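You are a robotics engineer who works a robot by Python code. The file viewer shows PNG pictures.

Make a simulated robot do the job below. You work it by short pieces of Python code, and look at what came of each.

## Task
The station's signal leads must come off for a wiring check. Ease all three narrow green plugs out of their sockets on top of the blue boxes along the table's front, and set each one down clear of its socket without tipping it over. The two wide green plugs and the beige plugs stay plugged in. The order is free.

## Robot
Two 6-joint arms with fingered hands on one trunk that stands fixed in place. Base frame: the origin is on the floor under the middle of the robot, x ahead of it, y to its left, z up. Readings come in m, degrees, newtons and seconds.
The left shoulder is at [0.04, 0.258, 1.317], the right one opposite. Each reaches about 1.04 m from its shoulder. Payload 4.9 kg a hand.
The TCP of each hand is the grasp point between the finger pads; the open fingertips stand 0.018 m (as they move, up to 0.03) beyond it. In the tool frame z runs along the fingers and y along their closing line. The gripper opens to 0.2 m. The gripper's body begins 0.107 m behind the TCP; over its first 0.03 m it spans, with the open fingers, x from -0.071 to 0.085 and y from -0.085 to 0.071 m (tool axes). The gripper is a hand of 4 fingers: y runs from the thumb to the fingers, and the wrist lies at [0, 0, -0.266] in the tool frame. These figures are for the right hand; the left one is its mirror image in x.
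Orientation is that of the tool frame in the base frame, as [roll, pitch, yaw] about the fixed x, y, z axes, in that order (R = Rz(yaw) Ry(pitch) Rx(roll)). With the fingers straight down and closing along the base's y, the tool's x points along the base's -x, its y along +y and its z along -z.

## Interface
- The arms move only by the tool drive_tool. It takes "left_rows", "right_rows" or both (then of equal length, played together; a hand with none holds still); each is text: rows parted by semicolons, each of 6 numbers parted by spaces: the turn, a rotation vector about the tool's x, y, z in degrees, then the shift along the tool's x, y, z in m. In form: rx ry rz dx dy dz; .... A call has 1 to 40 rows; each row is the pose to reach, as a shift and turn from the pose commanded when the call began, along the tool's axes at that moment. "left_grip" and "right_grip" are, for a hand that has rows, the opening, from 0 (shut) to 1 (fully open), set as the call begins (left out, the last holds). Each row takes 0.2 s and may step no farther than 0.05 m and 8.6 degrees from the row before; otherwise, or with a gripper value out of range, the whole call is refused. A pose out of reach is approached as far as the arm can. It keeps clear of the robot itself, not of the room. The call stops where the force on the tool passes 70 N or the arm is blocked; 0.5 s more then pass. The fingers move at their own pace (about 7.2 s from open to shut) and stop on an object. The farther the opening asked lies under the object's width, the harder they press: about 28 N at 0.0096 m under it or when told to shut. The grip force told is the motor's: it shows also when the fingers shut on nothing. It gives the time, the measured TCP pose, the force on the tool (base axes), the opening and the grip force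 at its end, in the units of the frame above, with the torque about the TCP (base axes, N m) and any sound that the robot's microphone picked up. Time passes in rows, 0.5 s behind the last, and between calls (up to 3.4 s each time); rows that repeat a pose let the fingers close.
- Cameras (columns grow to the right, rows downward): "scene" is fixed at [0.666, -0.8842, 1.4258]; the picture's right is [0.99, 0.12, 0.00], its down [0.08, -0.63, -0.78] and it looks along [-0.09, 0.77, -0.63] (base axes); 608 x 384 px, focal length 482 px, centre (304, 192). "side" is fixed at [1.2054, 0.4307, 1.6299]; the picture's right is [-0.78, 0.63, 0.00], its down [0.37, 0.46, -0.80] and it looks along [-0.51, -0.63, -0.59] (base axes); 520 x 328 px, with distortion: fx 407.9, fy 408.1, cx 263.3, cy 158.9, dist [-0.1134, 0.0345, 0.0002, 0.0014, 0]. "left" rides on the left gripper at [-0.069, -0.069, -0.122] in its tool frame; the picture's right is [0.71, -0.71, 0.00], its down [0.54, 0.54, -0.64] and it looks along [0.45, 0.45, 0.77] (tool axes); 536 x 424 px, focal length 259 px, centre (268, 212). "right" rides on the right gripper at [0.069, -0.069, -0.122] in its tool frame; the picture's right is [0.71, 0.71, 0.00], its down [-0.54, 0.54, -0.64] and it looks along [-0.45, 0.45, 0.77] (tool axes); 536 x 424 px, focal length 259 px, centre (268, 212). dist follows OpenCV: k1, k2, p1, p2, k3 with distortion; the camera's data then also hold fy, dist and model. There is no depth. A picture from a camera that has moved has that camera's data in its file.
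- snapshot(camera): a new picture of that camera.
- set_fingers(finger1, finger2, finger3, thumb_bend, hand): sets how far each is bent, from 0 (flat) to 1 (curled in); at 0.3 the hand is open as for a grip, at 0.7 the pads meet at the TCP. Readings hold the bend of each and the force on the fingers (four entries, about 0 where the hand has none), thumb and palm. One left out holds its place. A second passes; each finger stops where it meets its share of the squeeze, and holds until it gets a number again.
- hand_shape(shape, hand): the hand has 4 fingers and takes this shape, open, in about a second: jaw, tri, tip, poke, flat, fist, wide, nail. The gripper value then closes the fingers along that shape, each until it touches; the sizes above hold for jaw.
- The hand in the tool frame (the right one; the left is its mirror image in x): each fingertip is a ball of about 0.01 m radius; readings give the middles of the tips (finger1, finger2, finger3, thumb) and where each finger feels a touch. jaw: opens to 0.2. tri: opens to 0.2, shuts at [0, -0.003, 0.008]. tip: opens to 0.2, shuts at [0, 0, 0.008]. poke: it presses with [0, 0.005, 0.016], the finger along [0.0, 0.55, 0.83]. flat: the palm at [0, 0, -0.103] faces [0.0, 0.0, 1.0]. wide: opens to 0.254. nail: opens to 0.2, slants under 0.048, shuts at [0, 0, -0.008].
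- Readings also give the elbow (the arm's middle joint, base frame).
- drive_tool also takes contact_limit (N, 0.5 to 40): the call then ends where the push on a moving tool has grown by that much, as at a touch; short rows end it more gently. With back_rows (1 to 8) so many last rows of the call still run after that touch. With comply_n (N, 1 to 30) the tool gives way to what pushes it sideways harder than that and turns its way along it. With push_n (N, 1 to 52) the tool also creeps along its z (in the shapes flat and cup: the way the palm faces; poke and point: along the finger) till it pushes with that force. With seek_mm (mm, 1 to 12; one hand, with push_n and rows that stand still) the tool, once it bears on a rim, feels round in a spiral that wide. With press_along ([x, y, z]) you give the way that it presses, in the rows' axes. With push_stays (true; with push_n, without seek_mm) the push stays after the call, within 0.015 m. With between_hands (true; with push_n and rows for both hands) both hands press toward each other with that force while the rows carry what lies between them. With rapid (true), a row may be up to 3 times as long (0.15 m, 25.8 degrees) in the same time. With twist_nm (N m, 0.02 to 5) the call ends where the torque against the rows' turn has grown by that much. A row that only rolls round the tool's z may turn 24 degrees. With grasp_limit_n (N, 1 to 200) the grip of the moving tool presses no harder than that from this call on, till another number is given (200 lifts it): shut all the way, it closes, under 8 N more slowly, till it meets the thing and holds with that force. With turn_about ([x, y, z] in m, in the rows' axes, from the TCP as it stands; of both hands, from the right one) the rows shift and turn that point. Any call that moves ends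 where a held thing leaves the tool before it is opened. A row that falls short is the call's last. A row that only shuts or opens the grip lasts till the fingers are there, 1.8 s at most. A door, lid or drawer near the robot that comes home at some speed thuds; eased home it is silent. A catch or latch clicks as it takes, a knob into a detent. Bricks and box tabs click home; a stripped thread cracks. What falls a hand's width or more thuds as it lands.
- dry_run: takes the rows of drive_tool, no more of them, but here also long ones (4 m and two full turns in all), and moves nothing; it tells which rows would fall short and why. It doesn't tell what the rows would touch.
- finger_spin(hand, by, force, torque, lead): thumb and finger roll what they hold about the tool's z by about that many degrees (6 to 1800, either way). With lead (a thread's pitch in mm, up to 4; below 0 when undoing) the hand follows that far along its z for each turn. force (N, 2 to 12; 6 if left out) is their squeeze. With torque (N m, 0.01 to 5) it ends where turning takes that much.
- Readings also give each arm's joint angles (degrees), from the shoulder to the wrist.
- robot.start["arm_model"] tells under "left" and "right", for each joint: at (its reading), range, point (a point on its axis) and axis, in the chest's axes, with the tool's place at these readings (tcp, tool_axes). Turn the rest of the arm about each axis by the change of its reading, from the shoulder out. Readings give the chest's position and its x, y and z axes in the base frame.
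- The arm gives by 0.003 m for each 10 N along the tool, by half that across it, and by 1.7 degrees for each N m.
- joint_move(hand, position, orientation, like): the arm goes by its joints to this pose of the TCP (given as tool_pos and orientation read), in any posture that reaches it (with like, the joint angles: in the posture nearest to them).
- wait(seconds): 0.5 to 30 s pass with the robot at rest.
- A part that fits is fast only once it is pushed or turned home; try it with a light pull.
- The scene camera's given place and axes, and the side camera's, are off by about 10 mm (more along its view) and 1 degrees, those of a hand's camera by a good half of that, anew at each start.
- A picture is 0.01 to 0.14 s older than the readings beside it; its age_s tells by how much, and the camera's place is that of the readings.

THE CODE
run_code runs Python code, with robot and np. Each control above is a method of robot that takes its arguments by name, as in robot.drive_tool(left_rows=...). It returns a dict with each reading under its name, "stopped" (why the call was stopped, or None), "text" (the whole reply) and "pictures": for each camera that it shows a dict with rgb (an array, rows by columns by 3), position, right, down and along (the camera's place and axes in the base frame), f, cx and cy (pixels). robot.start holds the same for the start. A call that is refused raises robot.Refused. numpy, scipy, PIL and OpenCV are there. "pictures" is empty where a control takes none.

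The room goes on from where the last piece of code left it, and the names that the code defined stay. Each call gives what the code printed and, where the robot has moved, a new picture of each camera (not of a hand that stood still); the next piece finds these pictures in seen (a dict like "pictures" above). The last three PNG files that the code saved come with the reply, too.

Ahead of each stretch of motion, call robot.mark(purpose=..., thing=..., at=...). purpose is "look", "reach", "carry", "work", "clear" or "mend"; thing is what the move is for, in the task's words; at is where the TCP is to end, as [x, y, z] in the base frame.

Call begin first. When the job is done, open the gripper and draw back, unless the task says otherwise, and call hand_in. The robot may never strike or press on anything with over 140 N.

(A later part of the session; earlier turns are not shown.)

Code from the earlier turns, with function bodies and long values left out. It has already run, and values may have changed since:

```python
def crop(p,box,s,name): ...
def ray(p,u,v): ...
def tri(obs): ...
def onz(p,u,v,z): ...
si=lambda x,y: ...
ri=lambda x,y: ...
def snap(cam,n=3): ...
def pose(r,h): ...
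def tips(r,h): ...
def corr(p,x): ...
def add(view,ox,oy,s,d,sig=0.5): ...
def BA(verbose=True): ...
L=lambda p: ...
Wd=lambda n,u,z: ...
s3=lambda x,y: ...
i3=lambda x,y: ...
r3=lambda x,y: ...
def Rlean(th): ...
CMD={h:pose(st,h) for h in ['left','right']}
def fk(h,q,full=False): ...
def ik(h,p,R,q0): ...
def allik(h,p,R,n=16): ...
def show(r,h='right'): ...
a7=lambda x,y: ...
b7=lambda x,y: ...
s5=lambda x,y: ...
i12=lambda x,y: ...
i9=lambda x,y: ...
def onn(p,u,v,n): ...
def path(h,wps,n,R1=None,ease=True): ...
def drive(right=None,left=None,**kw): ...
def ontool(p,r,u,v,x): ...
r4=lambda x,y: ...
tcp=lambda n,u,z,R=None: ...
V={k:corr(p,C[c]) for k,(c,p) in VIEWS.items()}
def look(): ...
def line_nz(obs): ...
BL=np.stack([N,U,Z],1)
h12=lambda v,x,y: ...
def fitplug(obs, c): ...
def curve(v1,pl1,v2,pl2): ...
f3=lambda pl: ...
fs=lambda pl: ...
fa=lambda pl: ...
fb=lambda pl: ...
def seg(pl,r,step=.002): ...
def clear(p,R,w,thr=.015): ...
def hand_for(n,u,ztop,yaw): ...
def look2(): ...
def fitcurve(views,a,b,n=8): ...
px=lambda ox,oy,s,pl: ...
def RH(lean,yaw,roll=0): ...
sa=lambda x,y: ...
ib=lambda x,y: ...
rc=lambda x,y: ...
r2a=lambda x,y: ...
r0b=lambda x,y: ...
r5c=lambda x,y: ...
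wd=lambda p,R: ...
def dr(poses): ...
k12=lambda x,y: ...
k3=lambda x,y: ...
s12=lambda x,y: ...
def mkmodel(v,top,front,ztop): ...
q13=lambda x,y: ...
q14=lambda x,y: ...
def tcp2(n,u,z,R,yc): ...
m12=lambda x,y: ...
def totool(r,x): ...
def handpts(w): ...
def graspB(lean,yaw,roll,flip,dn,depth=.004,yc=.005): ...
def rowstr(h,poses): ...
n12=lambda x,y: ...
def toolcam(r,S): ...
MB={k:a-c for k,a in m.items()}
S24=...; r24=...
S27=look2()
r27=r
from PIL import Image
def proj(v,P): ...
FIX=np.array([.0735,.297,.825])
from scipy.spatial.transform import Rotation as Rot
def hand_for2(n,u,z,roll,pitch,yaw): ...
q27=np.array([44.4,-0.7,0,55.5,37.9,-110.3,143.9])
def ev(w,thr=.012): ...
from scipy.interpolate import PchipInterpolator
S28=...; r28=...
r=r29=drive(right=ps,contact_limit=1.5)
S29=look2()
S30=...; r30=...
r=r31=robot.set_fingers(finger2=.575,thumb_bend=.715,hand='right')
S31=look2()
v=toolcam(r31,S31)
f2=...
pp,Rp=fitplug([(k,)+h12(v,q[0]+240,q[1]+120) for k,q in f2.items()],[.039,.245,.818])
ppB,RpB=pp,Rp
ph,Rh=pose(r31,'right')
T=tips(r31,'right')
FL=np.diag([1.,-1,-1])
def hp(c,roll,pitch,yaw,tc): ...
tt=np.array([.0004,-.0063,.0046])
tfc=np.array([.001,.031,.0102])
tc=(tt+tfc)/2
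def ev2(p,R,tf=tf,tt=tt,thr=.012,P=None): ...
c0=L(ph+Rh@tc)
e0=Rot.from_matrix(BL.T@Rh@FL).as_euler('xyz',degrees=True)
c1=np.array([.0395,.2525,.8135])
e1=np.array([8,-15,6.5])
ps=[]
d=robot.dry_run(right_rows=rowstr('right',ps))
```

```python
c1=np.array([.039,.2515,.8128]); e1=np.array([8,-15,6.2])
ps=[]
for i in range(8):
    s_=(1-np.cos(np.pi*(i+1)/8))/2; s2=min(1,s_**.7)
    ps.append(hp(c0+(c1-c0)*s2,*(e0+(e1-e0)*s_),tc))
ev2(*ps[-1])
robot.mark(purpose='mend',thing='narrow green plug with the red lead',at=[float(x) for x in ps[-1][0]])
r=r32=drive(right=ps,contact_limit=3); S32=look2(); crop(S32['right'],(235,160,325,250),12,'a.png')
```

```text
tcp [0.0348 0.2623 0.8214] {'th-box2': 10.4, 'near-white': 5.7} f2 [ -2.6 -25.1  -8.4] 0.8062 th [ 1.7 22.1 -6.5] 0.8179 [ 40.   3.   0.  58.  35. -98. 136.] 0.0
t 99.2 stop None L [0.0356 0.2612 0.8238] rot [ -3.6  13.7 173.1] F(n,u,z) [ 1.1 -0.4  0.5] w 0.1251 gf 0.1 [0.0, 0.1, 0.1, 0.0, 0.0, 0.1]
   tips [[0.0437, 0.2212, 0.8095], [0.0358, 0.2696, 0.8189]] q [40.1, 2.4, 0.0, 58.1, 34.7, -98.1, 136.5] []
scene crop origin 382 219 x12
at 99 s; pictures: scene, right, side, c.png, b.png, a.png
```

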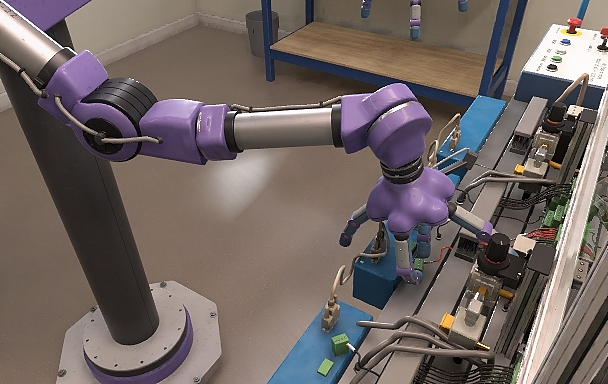

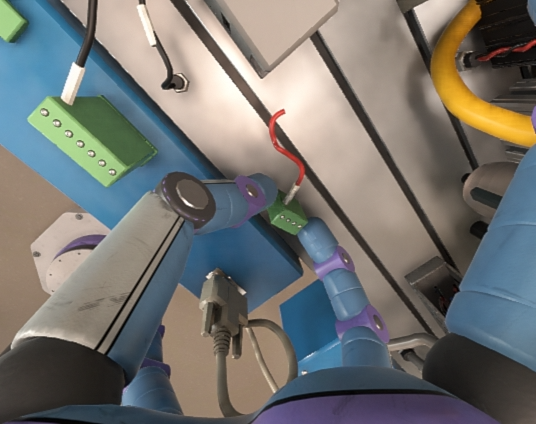

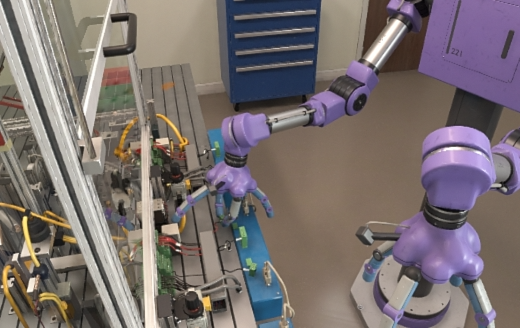

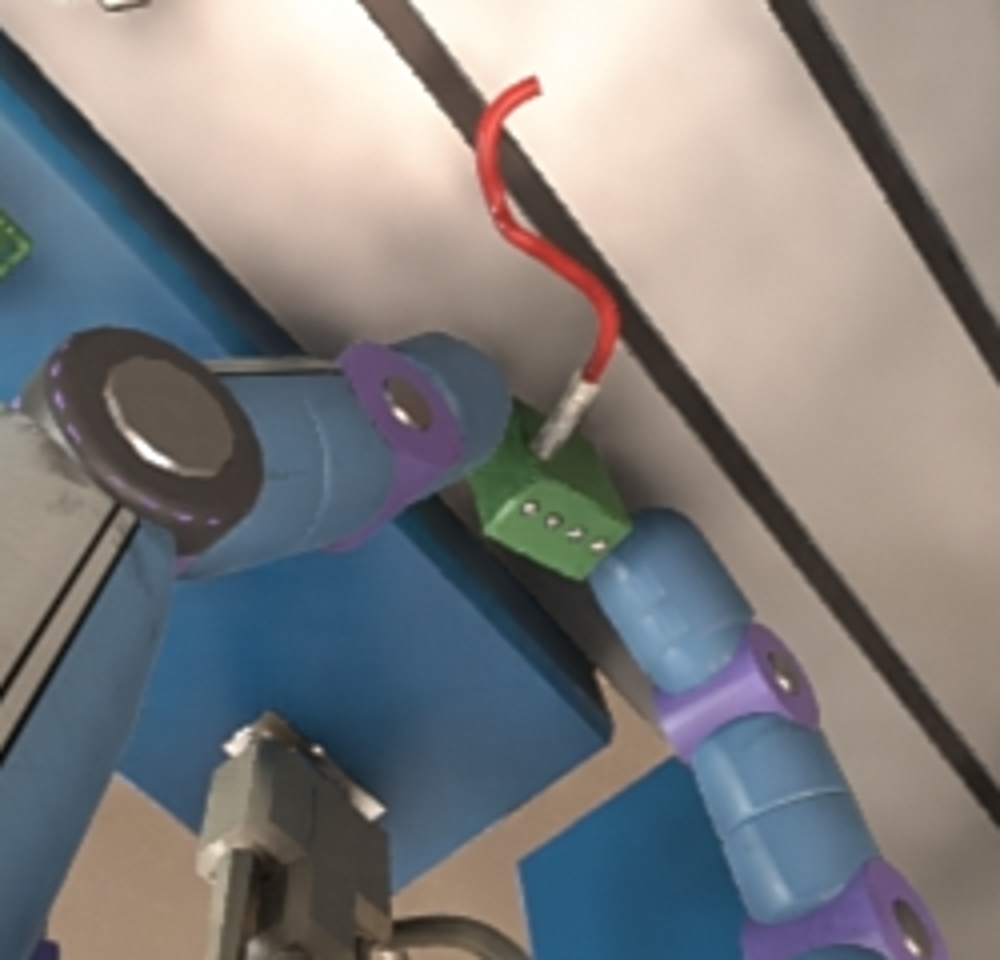

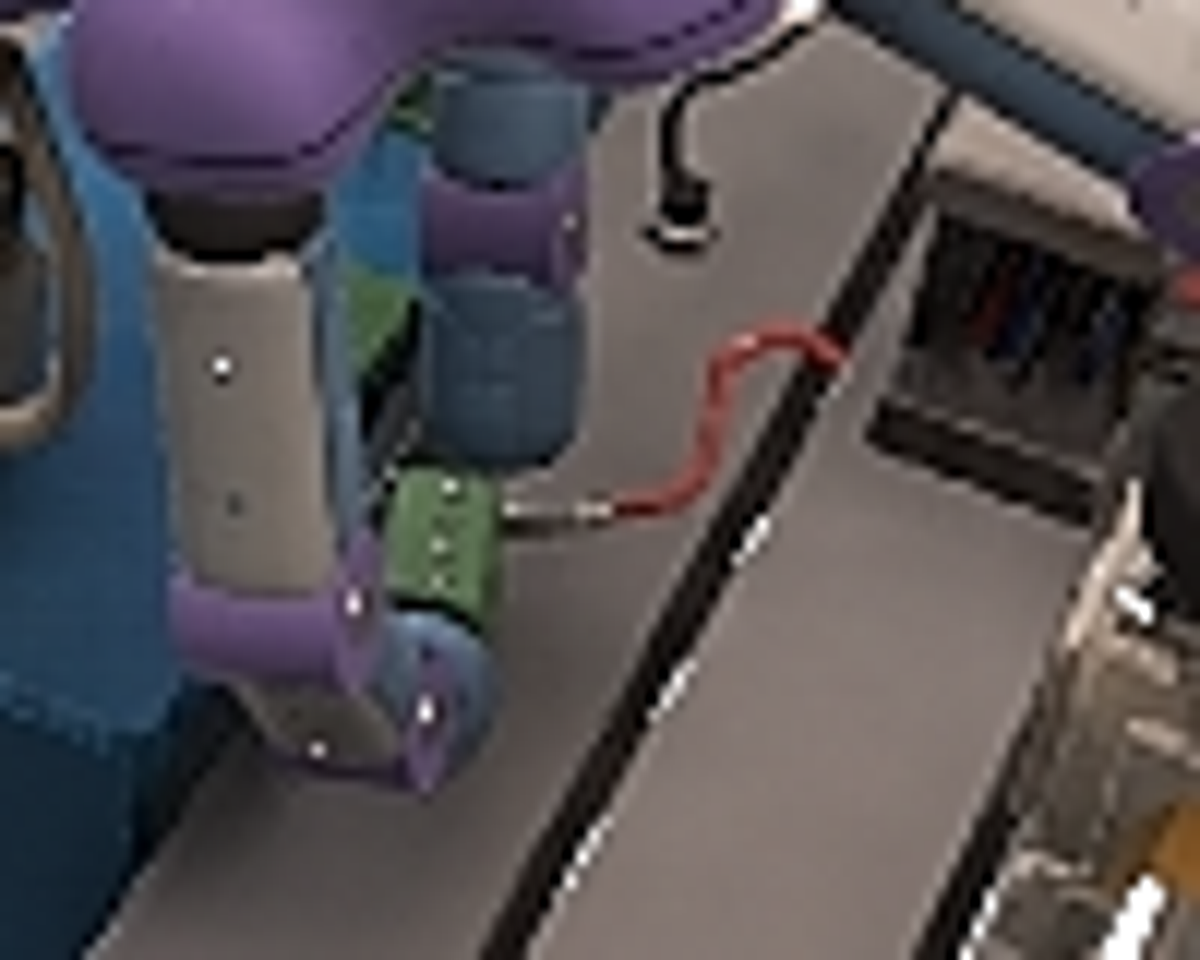

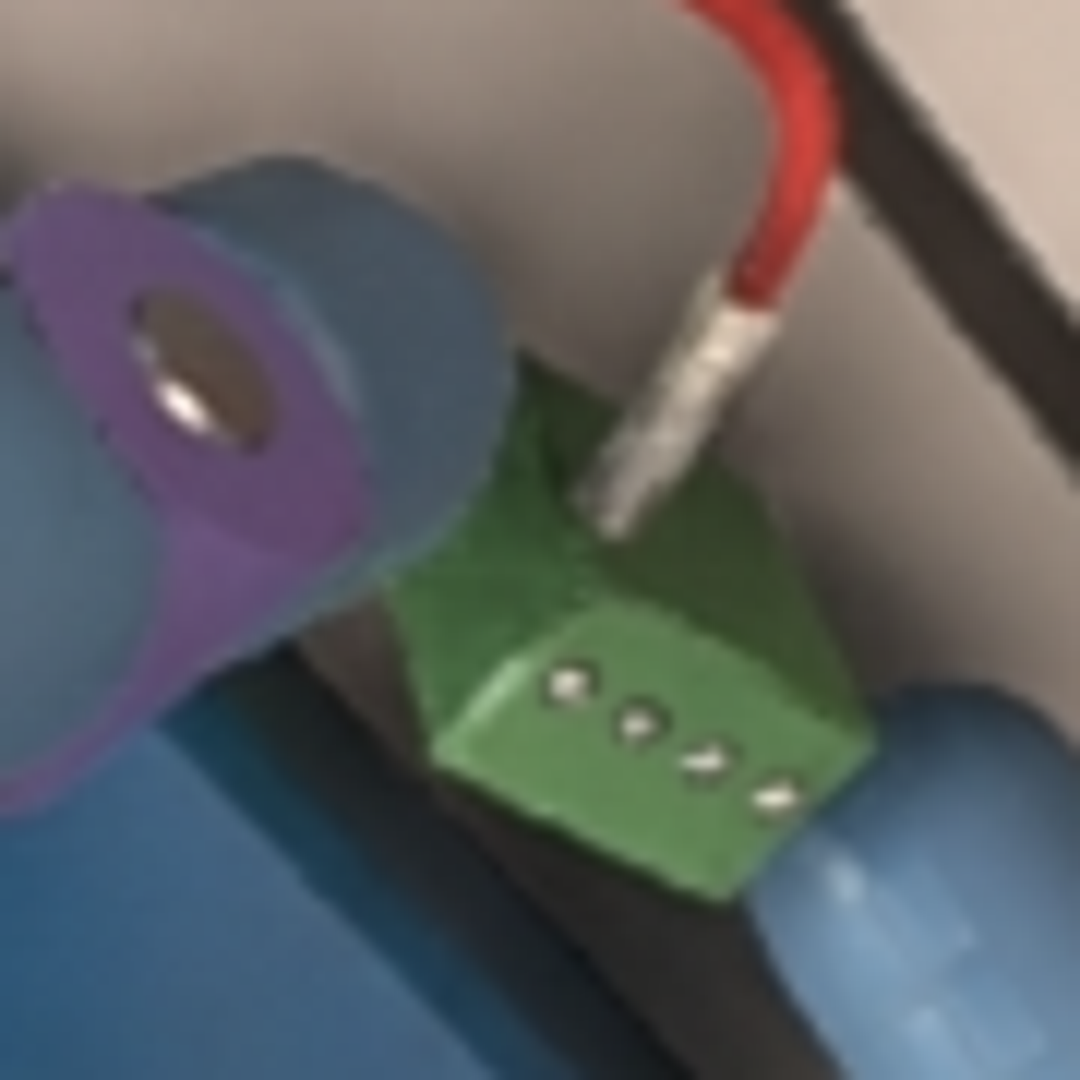

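```python
v=toolcam(r32,S32)
f2={'s3':(570,683),'s2':(637,723),'s1':(704,761),'s0':(774,797),'tf1':(432,757),'tf0':(722,905),'tb1':(610,590),'tb0':(878,738),'bb1':(520,345),'bb0':(748,478),'fe':(748,296)}
ppB,RpB=fitplug([(k,)+h12(v,q[0]+240,q[1]+120) for k,q in f2.items()],[.039,.245,.818])
print('tilt',np.degrees(np.arccos(RpB[2,2])))
for a in (-1,1):
    for b in (-1,1): print(a,b,L(ppB+RpB@np.array([a*.007,b*.0105,-.0233])))
T=tips(r32,'right')
print('tips in plug frame',RpB.T@(T[1]-ppB),RpB.T@(T[3]-ppB))
ph,Rh=pose(r32,'right')
print('hand euler',Rot.from_matrix(BL.T@Rh@FL).as_euler('xyz',degrees=True), r32['right_fingertips'])
# settled hand pose from the picture's camera data
for S_,r_ in ((S32,r32),(S31,r31)):
    p_,R_=pose(r_,'right'); print(R_.T@(np.array(S_['right']['position'])-p_), R_.T@np.array(S_['right']['along']))
sn=robot.snapshot(camera='right'); print([k for k in sn.keys()]); print(sn['text'][:600])
```

```text
top centre [0.0388 0.2432 0.8212] euler n,u,z [14.1 -7.6 13.4] off [0. 0.] rms 0.35925570958628206
tilt 15.994843930433445
-1 -1 [0.0364 0.238  0.7953]
-1 1 [0.031  0.2576 0.8004]
1 -1 [0.0499 0.2412 0.7972]
1 1 [0.0445 0.2609 0.8022]
tips in plug frame [-0.0019 -0.0247 -0.0056] [ 0.0029  0.025  -0.0091]
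hand euler [  7.6 -14.8   6.3] [[0.1386, 0.0, -0.0103], [-0.0001, 0.0423, 0.0092], [-0.139, 0.0003, -0.0088], [-0.0002, -0.0076, 0.0061]]
[ 0.0689 -0.0696 -0.1222] [-0.4525  0.4542  0.7674]
[ 0.0683 -0.0674 -0.1236] [-0.4528  0.4542  0.7673]
['stopped', 'text', 'taken', 'pictures']
taken
at 99 s; pictures: none, as the robot has not moved
```

```python
r=r33=robot.set_fingers(finger2=.62,thumb_bend=.72,hand='right')
print('\n'.join(l for l in r['text'].split('\n') if not l.startswith('left') and not l.startswith('chest')))
S33=look2(); crop(S33['right'],(235,160,325,250),12,'a.png')
```

```text
clock: 100.5
right_tool_pos: [0.7795, -0.2728, 0.8237]
right_orientation: [-172.4, -14.8, -19.0]
right_ft_force: [0.0, -0.5, -0.1]
right_mean force: [-0.15, 0.02, -0.05]
right_ft_torque: [0.0, 0.0, -0.03]
right_grip_width: 0.1253
right_gripper_force: 4.5
right_shape: fingers
right_bend: [0.1, 0.62, 0.1, 0.7]
right_finger forces: [0.1, 4.5, 0.0, 0.1, 4.2, 0.1]
right_fingertips: [[0.1386, 0.0, -0.0103], [-0.0019, 0.0294, 0.0076], [-0.139, 0.0003, -0.0088], [-0.0006, -0.0079, 0.0073]]
right_touch: [-, [0.0002, 0.0209, 0.0091], -, [-0.0013, -0.0012, 0.0063]]
right_joint angles: [40.1, 2.5, 0.0, 58.1, 34.8, -98.2, 136.6]
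right_elbow: [0.3062, -0.2761, 1.0555]
scene crop origin 382 219 x12
at 100 s; pictures: scene, side, c.png, b.png, a.png
```

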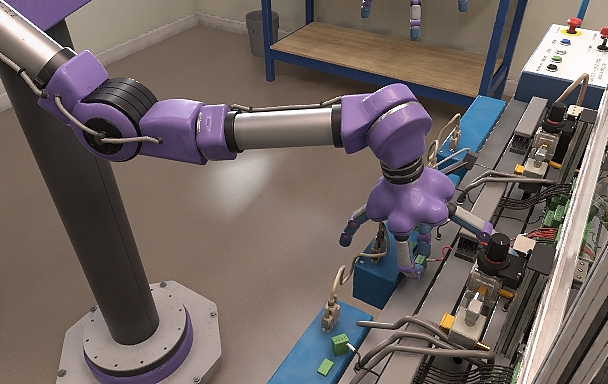

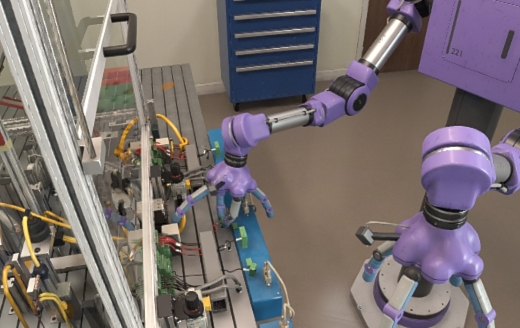

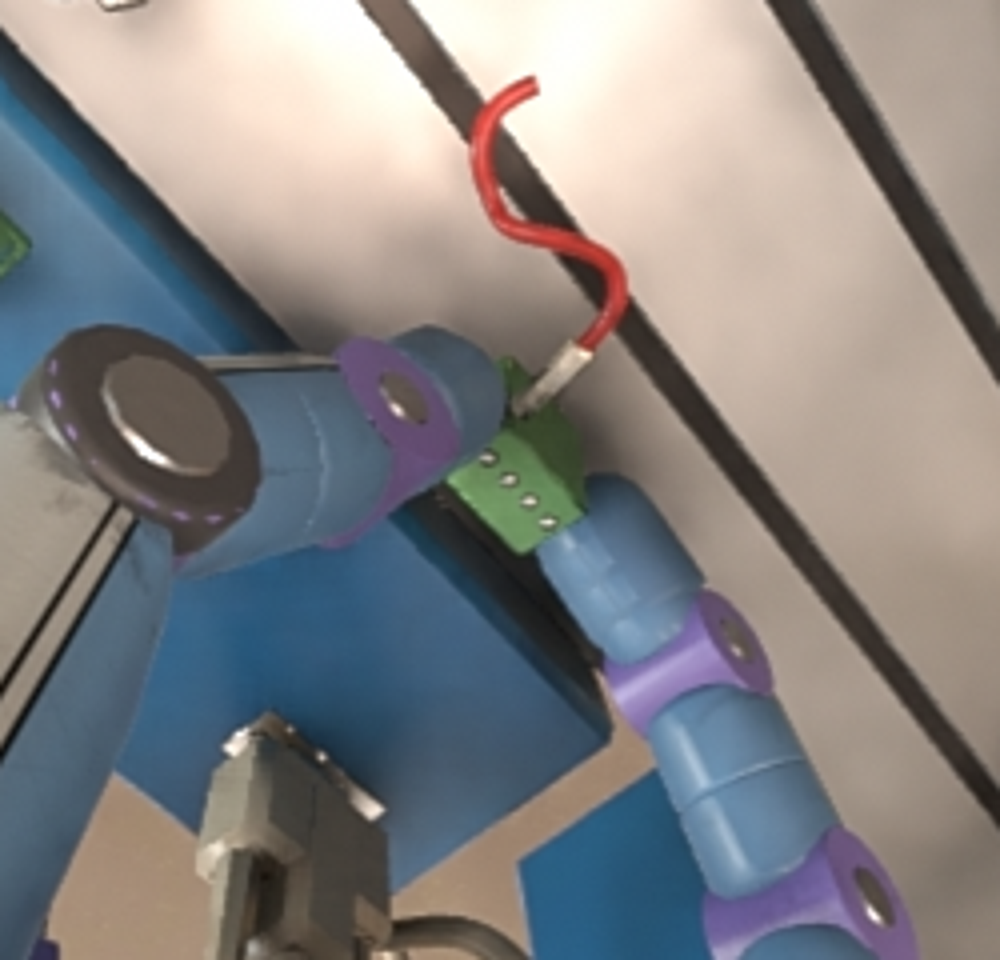

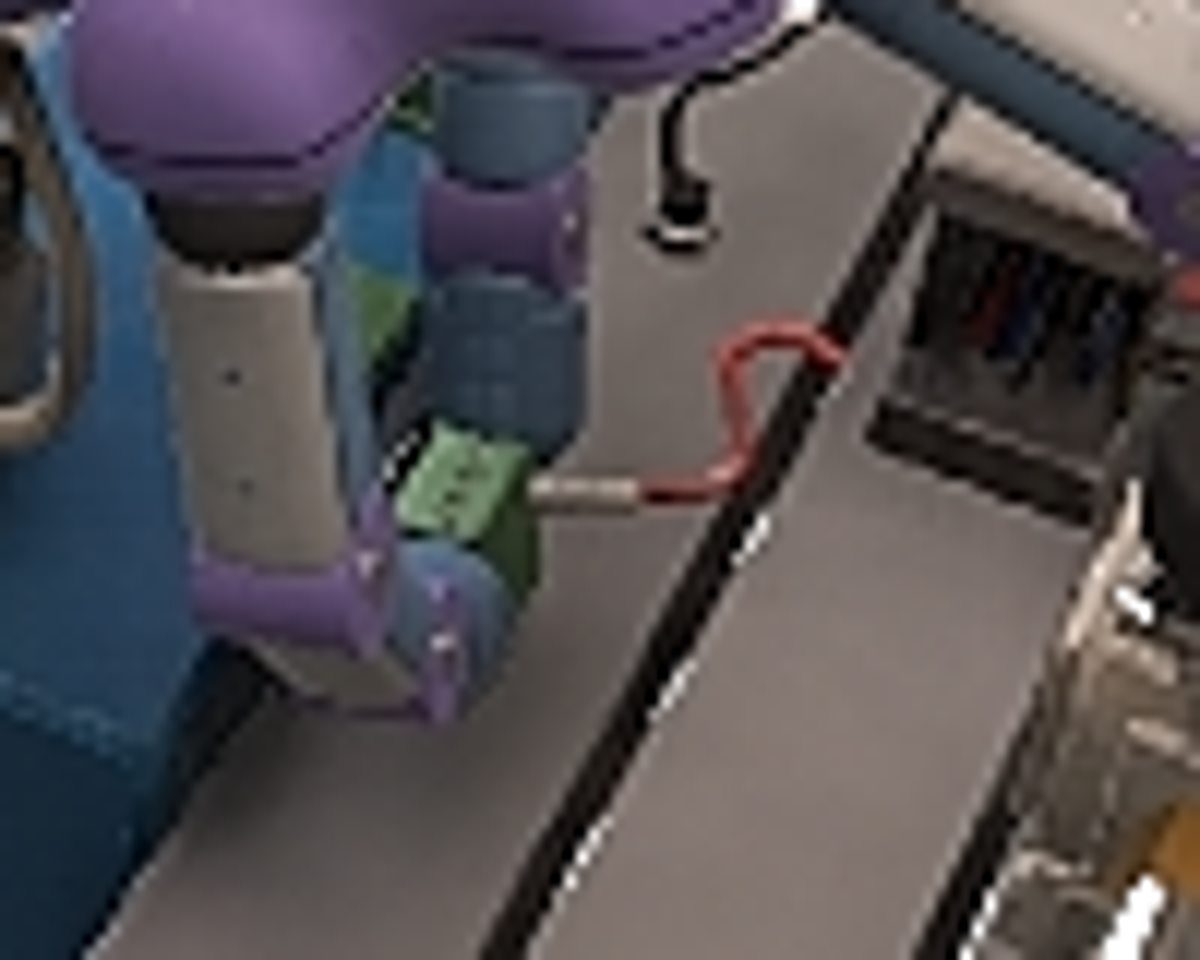

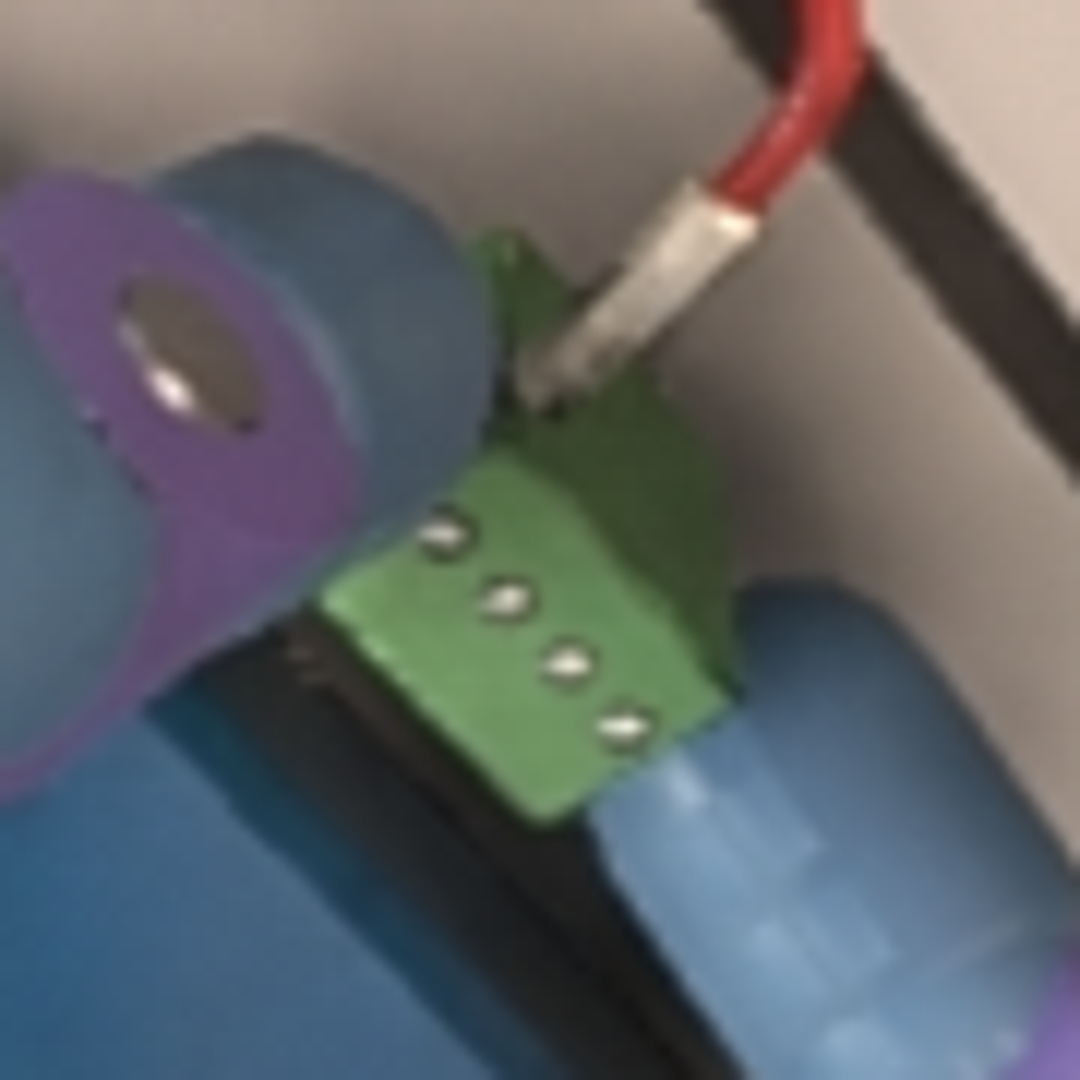

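```python
v=toolcam(r33,S33)
f2={'s3':(445,533),'s2':(507,599),'s1':(568,663),'s0':(625,725),'tf1':(318,600),'tf0':(540,830),'tb1':(505,440),'tb0':(742,698),'bb1':(510,225),'bb0':(712,445),'fe':(728,198)}
pp,Rp=fitplug([(k,)+h12(v,q[0]+240,q[1]+120) for k,q in f2.items()],[.039,.245,.818])
def corners(pp,Rp): return np.array([L(pp+Rp@np.array([a*.007,b*.0105,-.0233])) for a in (-1,1) for b in (-1,1)])
print(corners(pp,Rp))
T=tips(r33,'right')
print('tips in plug frame',Rp.T@(T[1]-pp),Rp.T@(T[3]-pp))
ph,Rh=pose(r33,'right'); GR=(Rh.T@(pp-ph),Rh.T@Rp); CMD['right']=(ph.copy(),Rh.copy())
print('fe',L(pp+Rp@np.array(MB['fe'])),'free fe',L(ppB+RpB@np.array(MB['fe'])))
```

```text
top centre [0.0373 0.2527 0.8205] euler n,u,z [  6.3 -12.2   0.3] off [0. 0.] rms 0.44422177200305807
[[0.0356 0.2448 0.7952]
 [0.0351 0.2657 0.7975]
 [0.0493 0.2449 0.7982]
 [0.0487 0.2658 0.8004]]
tips in plug frame [ 0.0006 -0.0204 -0.0064] [-0.0021  0.0168 -0.0044]
fe [0.0596 0.2652 0.8218] free fe [0.0575 0.2607 0.8225]
at 100 s; pictures: none, as the robot has not moved
```

```python
names=[k for k in globals() if k[0]=='S' and k[1:].isdigit()]
for k in sorted(names,key=lambda s:int(s[1:])):
    rr=globals().get('r'+k[1:])
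    if rr is not None and isinstance(rr,dict) and 'right_tool_pos' in rr: print(k,L(np.array(rr['right_tool_pos'])))
def up(p,box,s):
    a=np.clip(p['rgb'],0,255).astype(np.uint8); return Image.fromarray(a).crop(box).resize(((box[2]-box[0])*s,(box[3]-box[1])*s),Image.BICUBIC)
ks=[k for k in ['S24','S25','S26','S27'] if k in globals()]
im=Image.new('RGB',(400*len(ks),800))
for i,k in enumerate(ks):
    im.paste(up(globals()[k]['right'],(270,95,370,215),4),(400*i,0)); im.paste(up(globals()[k]['scene'],(408,222,458,262),8),(400*i,480))
im.save('a.png'); print(ks)
```

```text
S1 [-0.1107 -0.0001  1.0001]
S2 [-0.0183 -0.0019  0.8846]
S5 [-0.012  -0.005   0.8529]
S6 [-0.005   0.0371  0.8407]
S10 [0.0009 0.0349 0.834 ]
S11 [-0.0046  0.0374  0.8316]
S12 [-0.0062  0.0376  0.8317]
S13 [-0.0113  0.4109  0.881 ]
S14 [-0.0036  0.413   0.8417]
S15 [-0.0046  0.4086  0.8409]
S16 [-0.0057  0.4079  0.8537]
S17 [-0.0068  0.4442  0.8373]
S18 [-0.0079  0.4439  0.8368]
S19 [-0.0067  0.4392  0.8374]
S20 [0.0023 0.2731 0.8783]
S21 [0.0062 0.2732 0.8483]
S22 [0.0052 0.2808 0.8636]
S23 [0.007  0.2823 0.8397]
S24 [0.0063 0.2811 0.8406]
S25 [0.0062 0.2831 0.8474]
S26 [0.0065 0.2879 0.8389]
S27 [0.0078 0.2861 0.8466]
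S28 [0.0346 0.2657 0.8176]
S29 [0.0339 0.2645 0.8106]
S30 [0.0313 0.2613 0.8099]
S31 [0.0313 0.2611 0.8102]
S32 [0.0356 0.2612 0.8238]
S33 [0.0357 0.261  0.8237]
['S24', 'S25', 'S26', 'S27']
at 100 s; pictures: a.png
```

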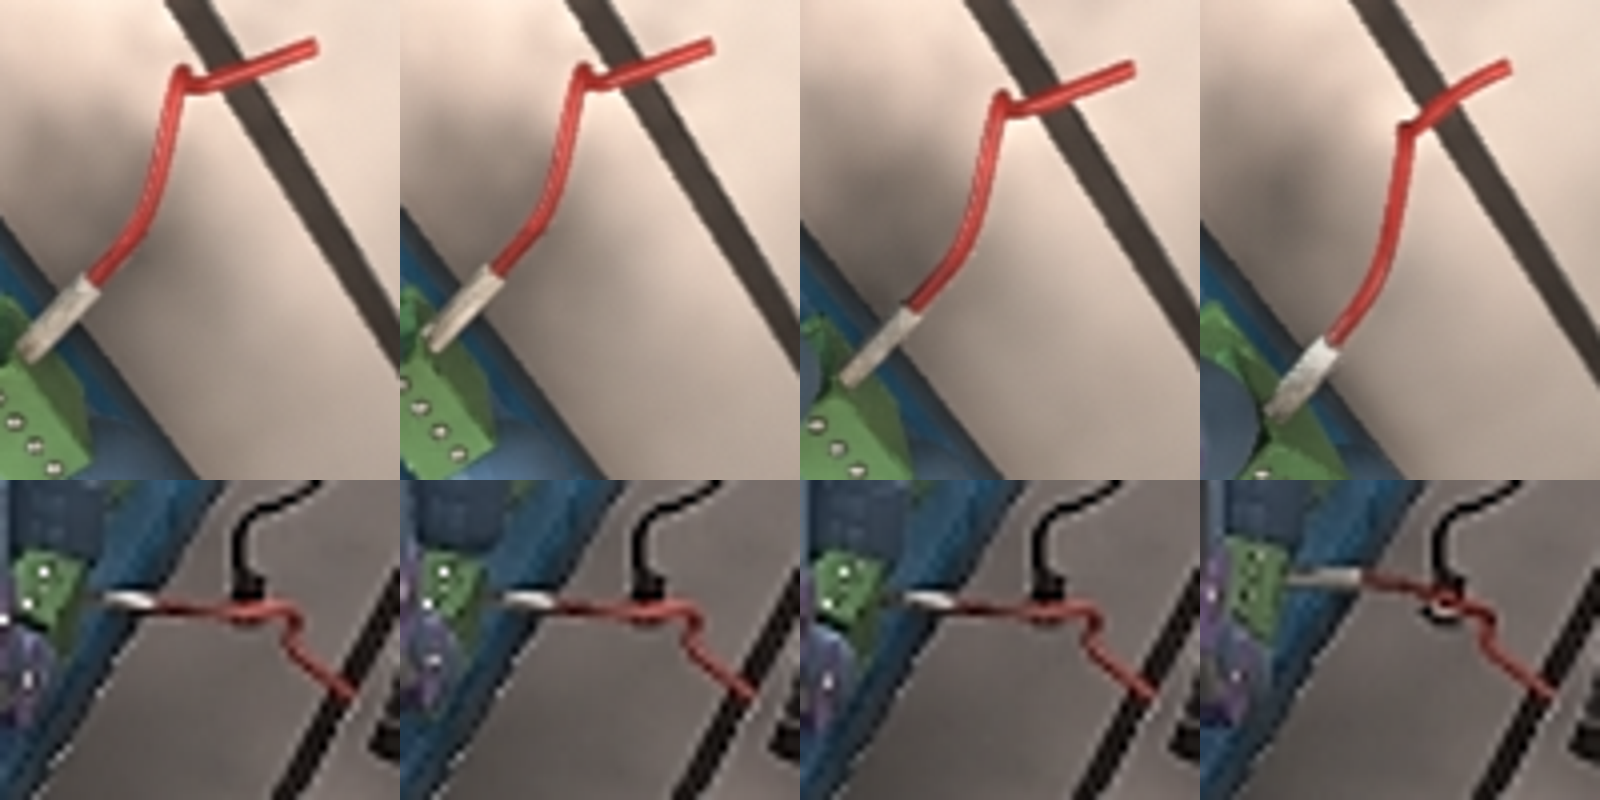

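```python
from scipy.optimize import least_squares
def projN(v,P):
    d=np.asarray(P,float)-np.array(v['position']); z=d@np.array(v['along'])
    return np.stack([v['cx']+v['f']*(d@np.array(v['right']))/z, v['cy']+v['f']*(d@np.array(v['down']))/z],-1)
O3=Wd(0,0,0)
def LW(P): return O3+np.asarray(P)@BL.T
def redpx(p,box,thr):
    a=np.asarray(p['rgb'],float)[box[1]:box[3],box[0]:box[2]]; s=(a[...,0]-(a[...,1]+a[...,2])/2)
    yy,xx=np.nonzero(s>thr); return np.c_[xx+box[0],yy+box[1]].astype(float),s[yy,xx]
print(h12(1,6,6))
def segd(px,Q):
    A=Q[:-1];B=Q[1:];d=B-A
    t=np.clip(((px[:,None]-A)*d).sum(-1)/((d*d).sum(-1)+1e-12),0,1)
    return np.linalg.norm(px[:,None]-(A+t[...,None]*d),axis=-1).min(1)
v=toolcam(r24,S24)
hpx=np.array([(92,283),(140,228),(163,170),(182,72),(197,87),(250,70),(315,46)])/4+[270,95]-.5
spx=np.array([(152,605),(200,610),(240,612),(290,607),(293,648),(320,675),(352,692)],float); spx[:,1]-=480; spx=spx/8+[408,222]-.5
P0=[]
for a,b in zip(hpx,spx):
    s=least_squares(lambda x:np.r_[(projN(v,LW(x))-a)*.55,(projN(V['sc0'],LW(x))-b)*1.8],[.05,.29,.83]); P0.append(s.x); print(s.x,np.round(s.fun,2))
P0=np.array(P0); print(np.linalg.norm(np.diff(P0,axis=0),axis=1).sum())
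```

```text
(1, 215.5, 150.5)
[0.0298 0.2916 0.8331] [-1.54  1.39  1.64  0.74]
[0.0397 0.2945 0.8341] [-1.83  1.69  2.1   0.78]
[0.0469 0.2992 0.8335] [-1.72  1.63  2.1   0.65]
[0.0557 0.3081 0.832 ] [-2.06  2.01  2.76  0.64]
[0.0578 0.3037 0.825 ] [-1.14  1.12  1.47  0.32]
[0.0651 0.3007 0.8233] [-1.16  1.16  1.53  0.27]
[0.0733 0.2981 0.8247] [-1.59  1.62  2.2   0.27]
0.056922164327665115
at 100 s; pictures: none, as the robot has not moved
```

```python
import time
from scipy.interpolate import CubicSpline
from scipy.optimize import minimize
def skew(a): return np.array([[0,-a[2],a[1]],[a[2],0,-a[0]],[-a[1],a[0],0]])
def expm_(a):
    t=np.linalg.norm(a)
    if t<1e-9: return np.eye(3)+skew(a)
    K=skew(a/t); return np.eye(3)+np.sin(t)*K+(1-np.cos(t))*K@K
def Jl(a):
    t=np.linalg.norm(a)
    if t<1e-6: return np.eye(3)+.5*skew(a)
    K=skew(a/t); return np.eye(3)+(1-np.cos(t))/t*K+(1-np.sin(t)/t)*K@K
def logm_(R): return Rot.from_matrix(R).as_rotvec()
FE=np.array(MB['fe'])*1e3
class Rod:
    def __init__(s,P,top,ky,Wt,NS=8,mode='ball',kt=1.):
        P=P*1e3; d=np.r_[0,np.cumsum(np.linalg.norm(np.diff(P,axis=0),axis=1))]
        Q=PchipInterpolator(d,P)(np.linspace(0,d[-1],NS+1)); s.p0=Q[0]; s.seg=np.diff(Q,axis=0)
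        s.seg[-1]+= (top*1e3+FE)-Q[-1]
        l=np.linalg.norm(s.seg,axis=1).mean(); s.l=np.r_[l/2,np.full(NS-1,l),l/2]; s.k=1/s.l; s.ty=ky*s.l
        s.th=np.zeros((NS+1,3)); s.tp=s.th.copy(); s.W=Wt; s.mode=mode
    def copy(s):
        import copy; return copy.deepcopy(s)
    def fk(s,th):
        R=np.eye(3); p=s.p0.copy(); Ps=[];As=[]
        for i in range(len(th)):
            Ps.append(p); As.append(R@Jl(th[i])); R=R@expm_(th[i])
            if i<len(s.seg): p=p+R@s.seg[i]
        return p-R@FE,R,np.array(Ps),np.array(As)
    def mom(s,th):
        e=th-s.tp
        if s.mode=='ball':
            n=np.linalg.norm(e,axis=1,keepdims=True)+1e-12
        else: n=np.abs(e)+1e-12
        f=np.minimum(1,s.ty[:,None]/n); m=np.minimum(n,s.ty[:,None])
        E=(s.k[:,None]*(m*n-.5*m*m)).sum()
        return E,s.k[:,None]*f*e,(s.k[:,None]*f)*np.ones_like(e),f*e
    def hold(s,top,Rt,it=25):
        th=s.th.copy()
        for _ in range(it):
            p,R,Ps,As=s.fk(th); c=np.r_[top-p,logm_(Rt@R.T)]
            J=np.hstack([np.vstack([-skew(p-Ps[i])@As[i],As[i]]) for i in range(len(th))])
            E,g,H,ee=s.mom(th); H=H.ravel()*1.0+.03*np.repeat(s.k,3); g=g.ravel()
            lam=np.linalg.solve((J/H)@J.T+1e-6*np.eye(6),c+J@(g/H)); dx=(J.T@lam-g)/H
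            th=th+dx.reshape(-1,3)
            if np.abs(dx).max()<3e-4: break
        s.th=th; s.tp=th-s.mom(th)[3]; s.lam=lam
    def move(s,w0,w1,n=None):
        w0=np.array(w0,float);w1=np.array(w1,float)
        n=n or int(max(np.linalg.norm(w1[:3]-w0[:3])*1e3/1.5,np.linalg.norm(w1[3:]-w0[3:])/3))+1
        for i in range(n):
            w=w0+(w1-w0)*(i+1)/n; s.hold(w[:3]*1e3,Rot.from_euler('xyz',w[3:],degrees=True).as_matrix())
    def free(s,zt=794.6,mu=.5,steps=5):
        CN=np.array([[a*7,b*10.5,-23.3] for a in (-1,1) for b in (-1,1)]); th=s.th.copy()
        p,R,_,_=s.fk(th); Fh=s.lam[:3]+[0,0,s.W]; kc=s.W/.15; Nn=np.zeros(4); C0=p+CN@R.T
        for st in range(steps):
            def f(x):
                t=x.reshape(-1,3); p,R,Ps,As=s.fk(t); E,g,_,_=s.mom(t)
                cm=p+R@[0,0,-11.6]; Cc=p+CN@R.T; pen=np.maximum(0,zt-Cc[:,2]); dv=(Cc-C0)[:,:2]; dn=np.sqrt((dv**2).sum(1)+.04)
                E+=s.W*(cm[2]-800)+.5*kc*(pen**2).sum()+mu*(Nn*dn).sum()
                G=np.vstack([np.c_[mu*Nn[:,None]*dv/dn[:,None],-kc*pen],[0,0,s.W]]); X=np.vstack([Cc,cm])
                Ft=G.sum(0); Mt=np.cross(X,G).sum(0); tq=Mt-np.cross(Ps,Ft)
                return E*1e3,(g+np.einsum('ijk,ij->ik',As,tq)).ravel()*1e3
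            th=minimize(f,th.ravel(),jac=True,method='L-BFGS-B',options=dict(maxiter=120)).x.reshape(-1,3)
            p,R,_,_=s.fk(th); Cc=p+CN@R.T; Nk=kc*np.maximum(0,zt-Cc[:,2]); Nn=.5*Nn+.5*Nk
        return np.r_[p/1e3,Rot.from_matrix(R).as_euler('xyz',degrees=True)],Nk.sum()/s.W,Cc[:,2].min()-zt,th
HB=[(.0076,.2796,.8378,0,0,0),(.0076,.2796,.841,0,0,0),(.0145,.2712,.8477,20,.7,10.2),(.0155,.268,.850,16,-1,5.5),(.022,.263,.851,12,-2.5,2.5),(.031,.258,.846,8,-3,1.5),(.037,.254,.837,5,-3.5,2),(.039,.252,.825,2.9,-4,2.3),(.0385,.251,.8188,2.7,-3.3,2.7),(.0365,.2465,.8186,2.5,-1.3,4.2)]
t0=time.time()
def hist(ky,Wt,mode='ball'):
    rod=Rod(P0[::-1],np.array(HB[0][:3]),ky,Wt,mode=mode)
    for a,b in zip(HB[:-1],HB[1:]): rod.move(a,b)
    return rod
for mode in ['ball','box']:
  for ky in [.01,.02,.04,.08,1]:
    rod=hist(ky,1e-4,mode)
    for wr in [.01,.03,.1]:
        rod.W=min(ky,.08)*wr; o=rod.free(); print(mode,ky,wr,np.round(o[0][:3]*1e3,1),np.round(o[0][3:],1),'N/W %.2f gap %.1f'%(o[1],o[2]))
print('obs [38.8 243.2 821.2] [14.1 -7.6 13.4]',time.time()-t0)
```

```text
ball 0.01 0.01 [ 36.9 249.3 818.7] [ 1.2 -7.2 -0.4] N/W 0.67 gap -0.1
ball 0.01 0.03 [ 36.6 249.3 818.6] [ 0.5 -7.3 -0.5] N/W 0.64 gap -0.1
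ball 0.01 0.1 [ 36.6 248.6 818.3] [ 0.2 -4.6  1.2] N/W 0.66 gap -0.1
ball 0.02 0.01 [ 32.9 252.2 819. ] [  0.7 -15.2  -7.5] N/W 0.64 gap -0.1
ball 0.02 0.03 [ 33.9 250.9 818.8] [  0.1 -13.9  -4.6] N/W 0.67 gap -0.1
ball 0.02 0.1 [ 35.2 248.3 818.5] [ 0.1 -6.8  1.1] N/W 0.67 gap -0.1
ball 0.04 0.01 [ 24.  257.4 818.6] [  1.1 -27.6 -15.2] N/W 0.66 gap -0.1
ball 0.04 0.03 [ 28.3 251.7 818.7] [  0.  -23.8  -4.8] N/W 0.72 gap -0.1
ball 0.04 0.1 [ 31.8 247.2 818.8] [  0.1 -12.5   3.9] N/W 0.77 gap -0.1
ball 0.08 0.01 [ 24.6 253.1 818.6] [ -0.  -25.1  10.7] N/W 0.74 gap -0.1
ball 0.08 0.03 [ 28.7 248.8 818.8] [ -0.1 -21.1  16.7] N/W 0.81 gap -0.1
ball 0.08 0.1 [ 29.5 247.4 818.8] [ -0.  -14.2  15.1] N/W 0.88 gap -0.1
ball 1 0.01 [ 23.8 258.  818.8] [ -0.1 -21.8  30.2] N/W 0.72 gap -0.1
ball 1 0.03 [ 31.9 251.4 818.8] [ -0.1 -19.   41. ] N/W 0.80 gap -0.1
ball 1 0.1 [ 31.2 250.  818.8] [ -0.  -14.   37.5] N/W 0.88 gap -0.1
box 0.01 0.01 [ 38.4 248.1 819.3] [ 6.  -4.8  2.3] N/W 0.67 gap -0.1
box 0.01 0.03 [ 38.  248.2 819.2] [ 5.3 -4.7  2. ] N/W 0.63 gap -0.1
box 0.01 0.1 [ 36.6 248.3 818.8] [ 2.1 -5.8  1.3] N/W 0.62 gap -0.1
box 0.02 0.01 [ 36.2 249.5 819.9] [  6.6 -15.2  -1. ] N/W 0.49 gap -0.1
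box 0.02 0.03 [ 34.9 249.8 819.6] [  4.6 -15.9  -1.9] N/W 0.57 gap -0.1
box 0.02 0.1 [ 33.  249.2 818.9] [  0.2 -15.2  -0.9] N/W 0.64 gap -0.1
box 0.04 0.01 [ 22.  259.2 818.8] [  7.8 -33.6 -12.3] N/W 0.53 gap -0.1
box 0.04 0.03 [ 23.7 256.1 816.8] [  0.2 -40.7  -5.8] N/W 0.66 gap -0.1
box 0.04 0.1 [ 25.5 264.7 790.1] [179.8 -62.7 127.7] N/W 0.71 gap -0.1
box 0.08 0.01 [ 23.2 254.8 818.6] [  0.1 -25.1  13.5] N/W 0.69 gap -0.1
box 0.08 0.03 [ 28.5 249.5 818.8] [ -0.  -21.3  21. ] N/W 0.79 gap -0.1
box 0.08 0.1 [ 29.1 247.8 818.8] [ -0.  -14.7  19.2] N/W 0.87 gap -0.1
box 1 0.01 [ 23.8 258.  818.8] [ -0.1 -21.8  30.2] N/W 0.72 gap -0.1
box 1 0.03 [ 31.9 251.4 818.8] [ -0.1 -19.   41. ] N/W 0.80 gap -0.1
box 1 0.1 [ 31.2 250.  818.8] [ -0.  -14.   37.5] N/W 0.88 gap -0.1
obs [38.8 243.2 821.2] [14.1 -7.6 13.4] 4.334900617599487
at 100 s; pictures: none, as the robot has not moved
```

```python
from PIL import ImageDraw
def states(ky,mode='ball',NS=8):
    rod=Rod(P0[::-1],np.array(HB[0][:3]),ky,1e-4,mode=mode,NS=NS); out={}
    for i,(a,b) in enumerate(zip(HB[:-1],HB[1:])):
        rod.move(a,b); out[i+1]=rod.fk(rod.th)[2]/1e3
    return out
st={'el':states(1),'pl':states(.02),'pl2':states(.06)}
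col={'el':(0,255,0),'pl':(0,200,255),'pl2':(255,255,0)}
im=Image.new('RGB',(1600,960))
for j,(idx,rr,SS) in enumerate([(2,r27,S27),(7,r28,S28),(8,r29,S29),(9,r30,S30)]):
    v=toolcam(rr,SS); c=projN(v,LW(st['el'][idx])).mean(0).astype(int); box=(c[0]-33,c[1]-45,c[0]+33,c[1]+45)
    a=up(SS['right'],box,6); d=ImageDraw.Draw(a)
    for k in st:
        q=(projN(v,LW(st[k][idx]))+.5-box[:2]+[3,-2.8])*6; d.line([tuple(x) for x in q],fill=col[k],width=2)
    im.paste(a,(400*j,0))
    c=projN(V['sc0'],LW(st['el'][idx])).mean(0).astype(int); box=(c[0]-20,c[1]-20,c[0]+20,c[1]+20)
    a=up(SS['scene'],box,10); d=ImageDraw.Draw(a)
    for k in st:
        q=(projN(V['sc0'],LW(st[k][idx]))+.5-box[:2]+[-1.1,-.3])*10; d.line([tuple(x) for x in q],fill=col[k],width=2)
    im.paste(a,(400*j,550))
im.save('a.png')
```

```text
at 100 s; pictures: a.png
```

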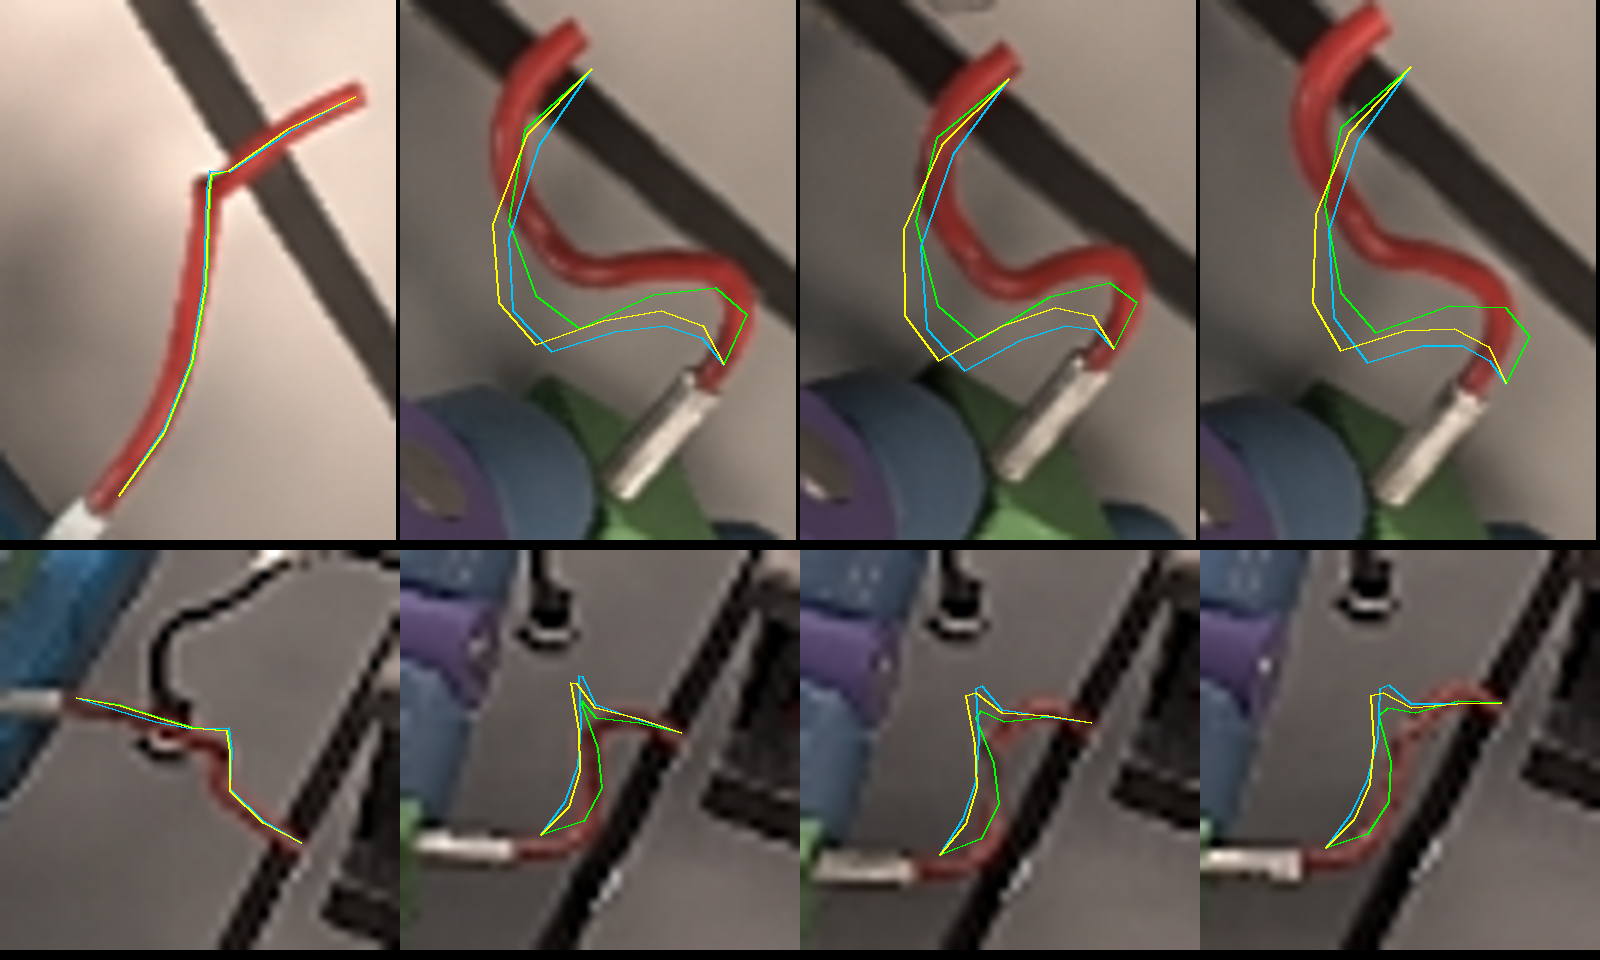

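```python
tf3=np.array([-.001,.0297,.0085]); tt3=np.array([-.0003,-.0075,.0066])
ZT=.7946
def stand(n_,u_,roll,pitch,yaw,gap=0):
    Rl=Rot.from_euler('xyz',[roll,pitch,yaw],degrees=True).as_matrix()
    lo=min((Rl@np.array([a*.007,b*.0105,-.0233]))[2] for a in (-1,1) for b in (-1,1))
    return np.array([n_,u_,ZT+gap-lo,roll,pitch,yaw])
def ev3(w):
    p,R=hand_for2(*w); P=(p+R@GR[0],R@GR[1]); fe=L(P[0]+P[1]@np.array(MB['fe']))
    print(np.round(w,4),'chord %.4f'%np.linalg.norm(fe-FIX),'fez %.4f'%fe[2],'hand',np.round(Rot.from_matrix(BL.T@R@FL).as_euler('xyz',degrees=True),1),end=' '); ev2(p,R,tf3,tt3,P=P)
for a in [(.036,.245,-10,-3,-1),(.036,.245,-10,-2,0),(.036,.245,-8,-1,0),(.035,.245,-8,0,1),(.035,.244,-7,1,1),(.035,.244,-6,2,2)]: ev3(stand(*a))
```

```text
[  0.036    0.245    0.8197 -10.      -3.      -1.    ] chord 0.0453 fez 0.8142 hand [-7.7 -4.   5.3] tcp [0.0353 0.254  0.8207] {'th-box2': 9.7, 'near-white': 11.5} f2 [  1.6 -20.5  -7.3] 0.8162 th [-1.7 16.4 -3.7] 0.8131 [  60.   -1.    0.   24.   21. -100.  143.] 0.0
[  0.036    0.245    0.8196 -10.      -2.       0.    ] chord 0.0452 fez 0.8137 hand [-7.6 -3.   6.3] tcp [0.0351 0.254  0.8206] {'th-W2': 11.7, 'th-box2': 9.3, 'near-white': 9.4, 'near-hose': 11.3} f2 [  1.6 -20.5  -7.3] 0.816 th [-1.7 16.4 -3.7] 0.8131 [ 63.  -1.   0.  19.  21. -98. 141.] 0.0
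[ 0.036   0.245   0.8193 -8.     -1.      0.    ] chord 0.0451 fez 0.8133 hand [-5.5 -2.2  6.2] tcp [0.0351 0.2539 0.8206] {'th-box2': 9.2, 'near-white': 10.6, 'near-hose': 9.6} f2 [  1.6 -20.5  -7.3] 0.8149 th [-1.7 16.4 -3.7] 0.8133 [ 62.  -0.   0.  20.  24. -98. 140.] 0.0
[ 0.035   0.245   0.8191 -8.      0.      1.    ] chord 0.0454 fez 0.8128 hand [-5.4 -1.2  7.2] tcp [0.034  0.2539 0.8205] {'th-box2': 7.8, 'near-white': 8.4, 'near-hose': 7.1} f2 [  1.6 -20.5  -7.3] 0.8148 th [-1.7 16.4 -3.7] 0.8132 [ 66.  -0.   0.  13.  23. -95. 138.] 0.0
[ 0.035   0.244   0.8191 -7.      1.      1.    ] chord 0.0462 fez 0.8126 hand [-4.3 -0.3  7.2] tcp [0.034  0.2529 0.8206] {'th-box2': 7.7, 'near-white': 10.0, 'near-hose': 5.2} f2 [  1.6 -20.5  -7.3] 0.8144 th [-1.7 16.4 -3.7] 0.8135 [ 68.   0.   0.  10.  24. -94. 137.] 0.9561
[ 0.035   0.244   0.8191 -6.      2.      2.    ] chord 0.0460 fez 0.8124 hand [-3.2  0.6  8.2] tcp [0.0339 0.2528 0.8208] {'th-box2': 7.4, 'near-white': 7.9, 'near-hose': 3.6} f2 [  1.6 -20.5  -7.3] 0.8139 th [-1.7 16.4 -3.7] 0.8138 [ 68.   1.   0.  10.  26. -94. 135.] 2.3165
at 100 s; pictures: none, as the robot has not moved
```

```python
w0=np.r_[L(pp),Rot.from_matrix(BL.T@Rp).as_euler('xyz',degrees=True)]
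w1=stand(.036,.245,-9,-2,0,-.0005)
ps=[]
for i in range(9):
    s_=(1-np.cos(np.pi*(i+1)/9))/2; w=w0+(w1-w0)*s_; w[2]=w0[2]+(w1[2]-w0[2])*((i+1)/9)**2; ps.append(hand_for2(*w))
d=robot.dry_run(right_rows=rowstr('right',ps)); print(d['text'])
if 'every row is in reach' in d['text']:
    robot.mark(purpose='mend',thing='narrow green plug with the red lead',at=[float(x) for x in ps[-1][0]])
    r=r34=drive(right=ps,contact_limit=4); S34=look2(); crop(S34['right'],(235,160,325,250),12,'a.png')
```

```text
every row is in reach
right fingertips at the last pose, as now bent (base frame): [[0.906, -0.323, 0.837], [0.765, -0.307, 0.814], [0.644, -0.233, 0.82], [0.778, -0.273, 0.811]]
t 102.6 stop None L [0.0349 0.2549 0.8194] rot [ 12.3  -8.2 172.5] F(n,u,z) [0.8 1.9 1.3] w 0.1253 gf 5.3 [0.1, 4.7, 0.0, 0.1, 5.4, 0.1]
   tips [[0.0389, 0.2255, 0.8153], [0.034, 0.2619, 0.8113]] q [59.0, -0.9, 0.0, 25.6, 23.4, -100.5, 141.5] ['right_touch: [-, [0.0005, 0.0214, 0.0081], -, [0.0005, 0.0008, 0.0068]]']
scene crop origin 381 222 x12
at 103 s; pictures: scene, right, side, c.png, b.png, a.png
```

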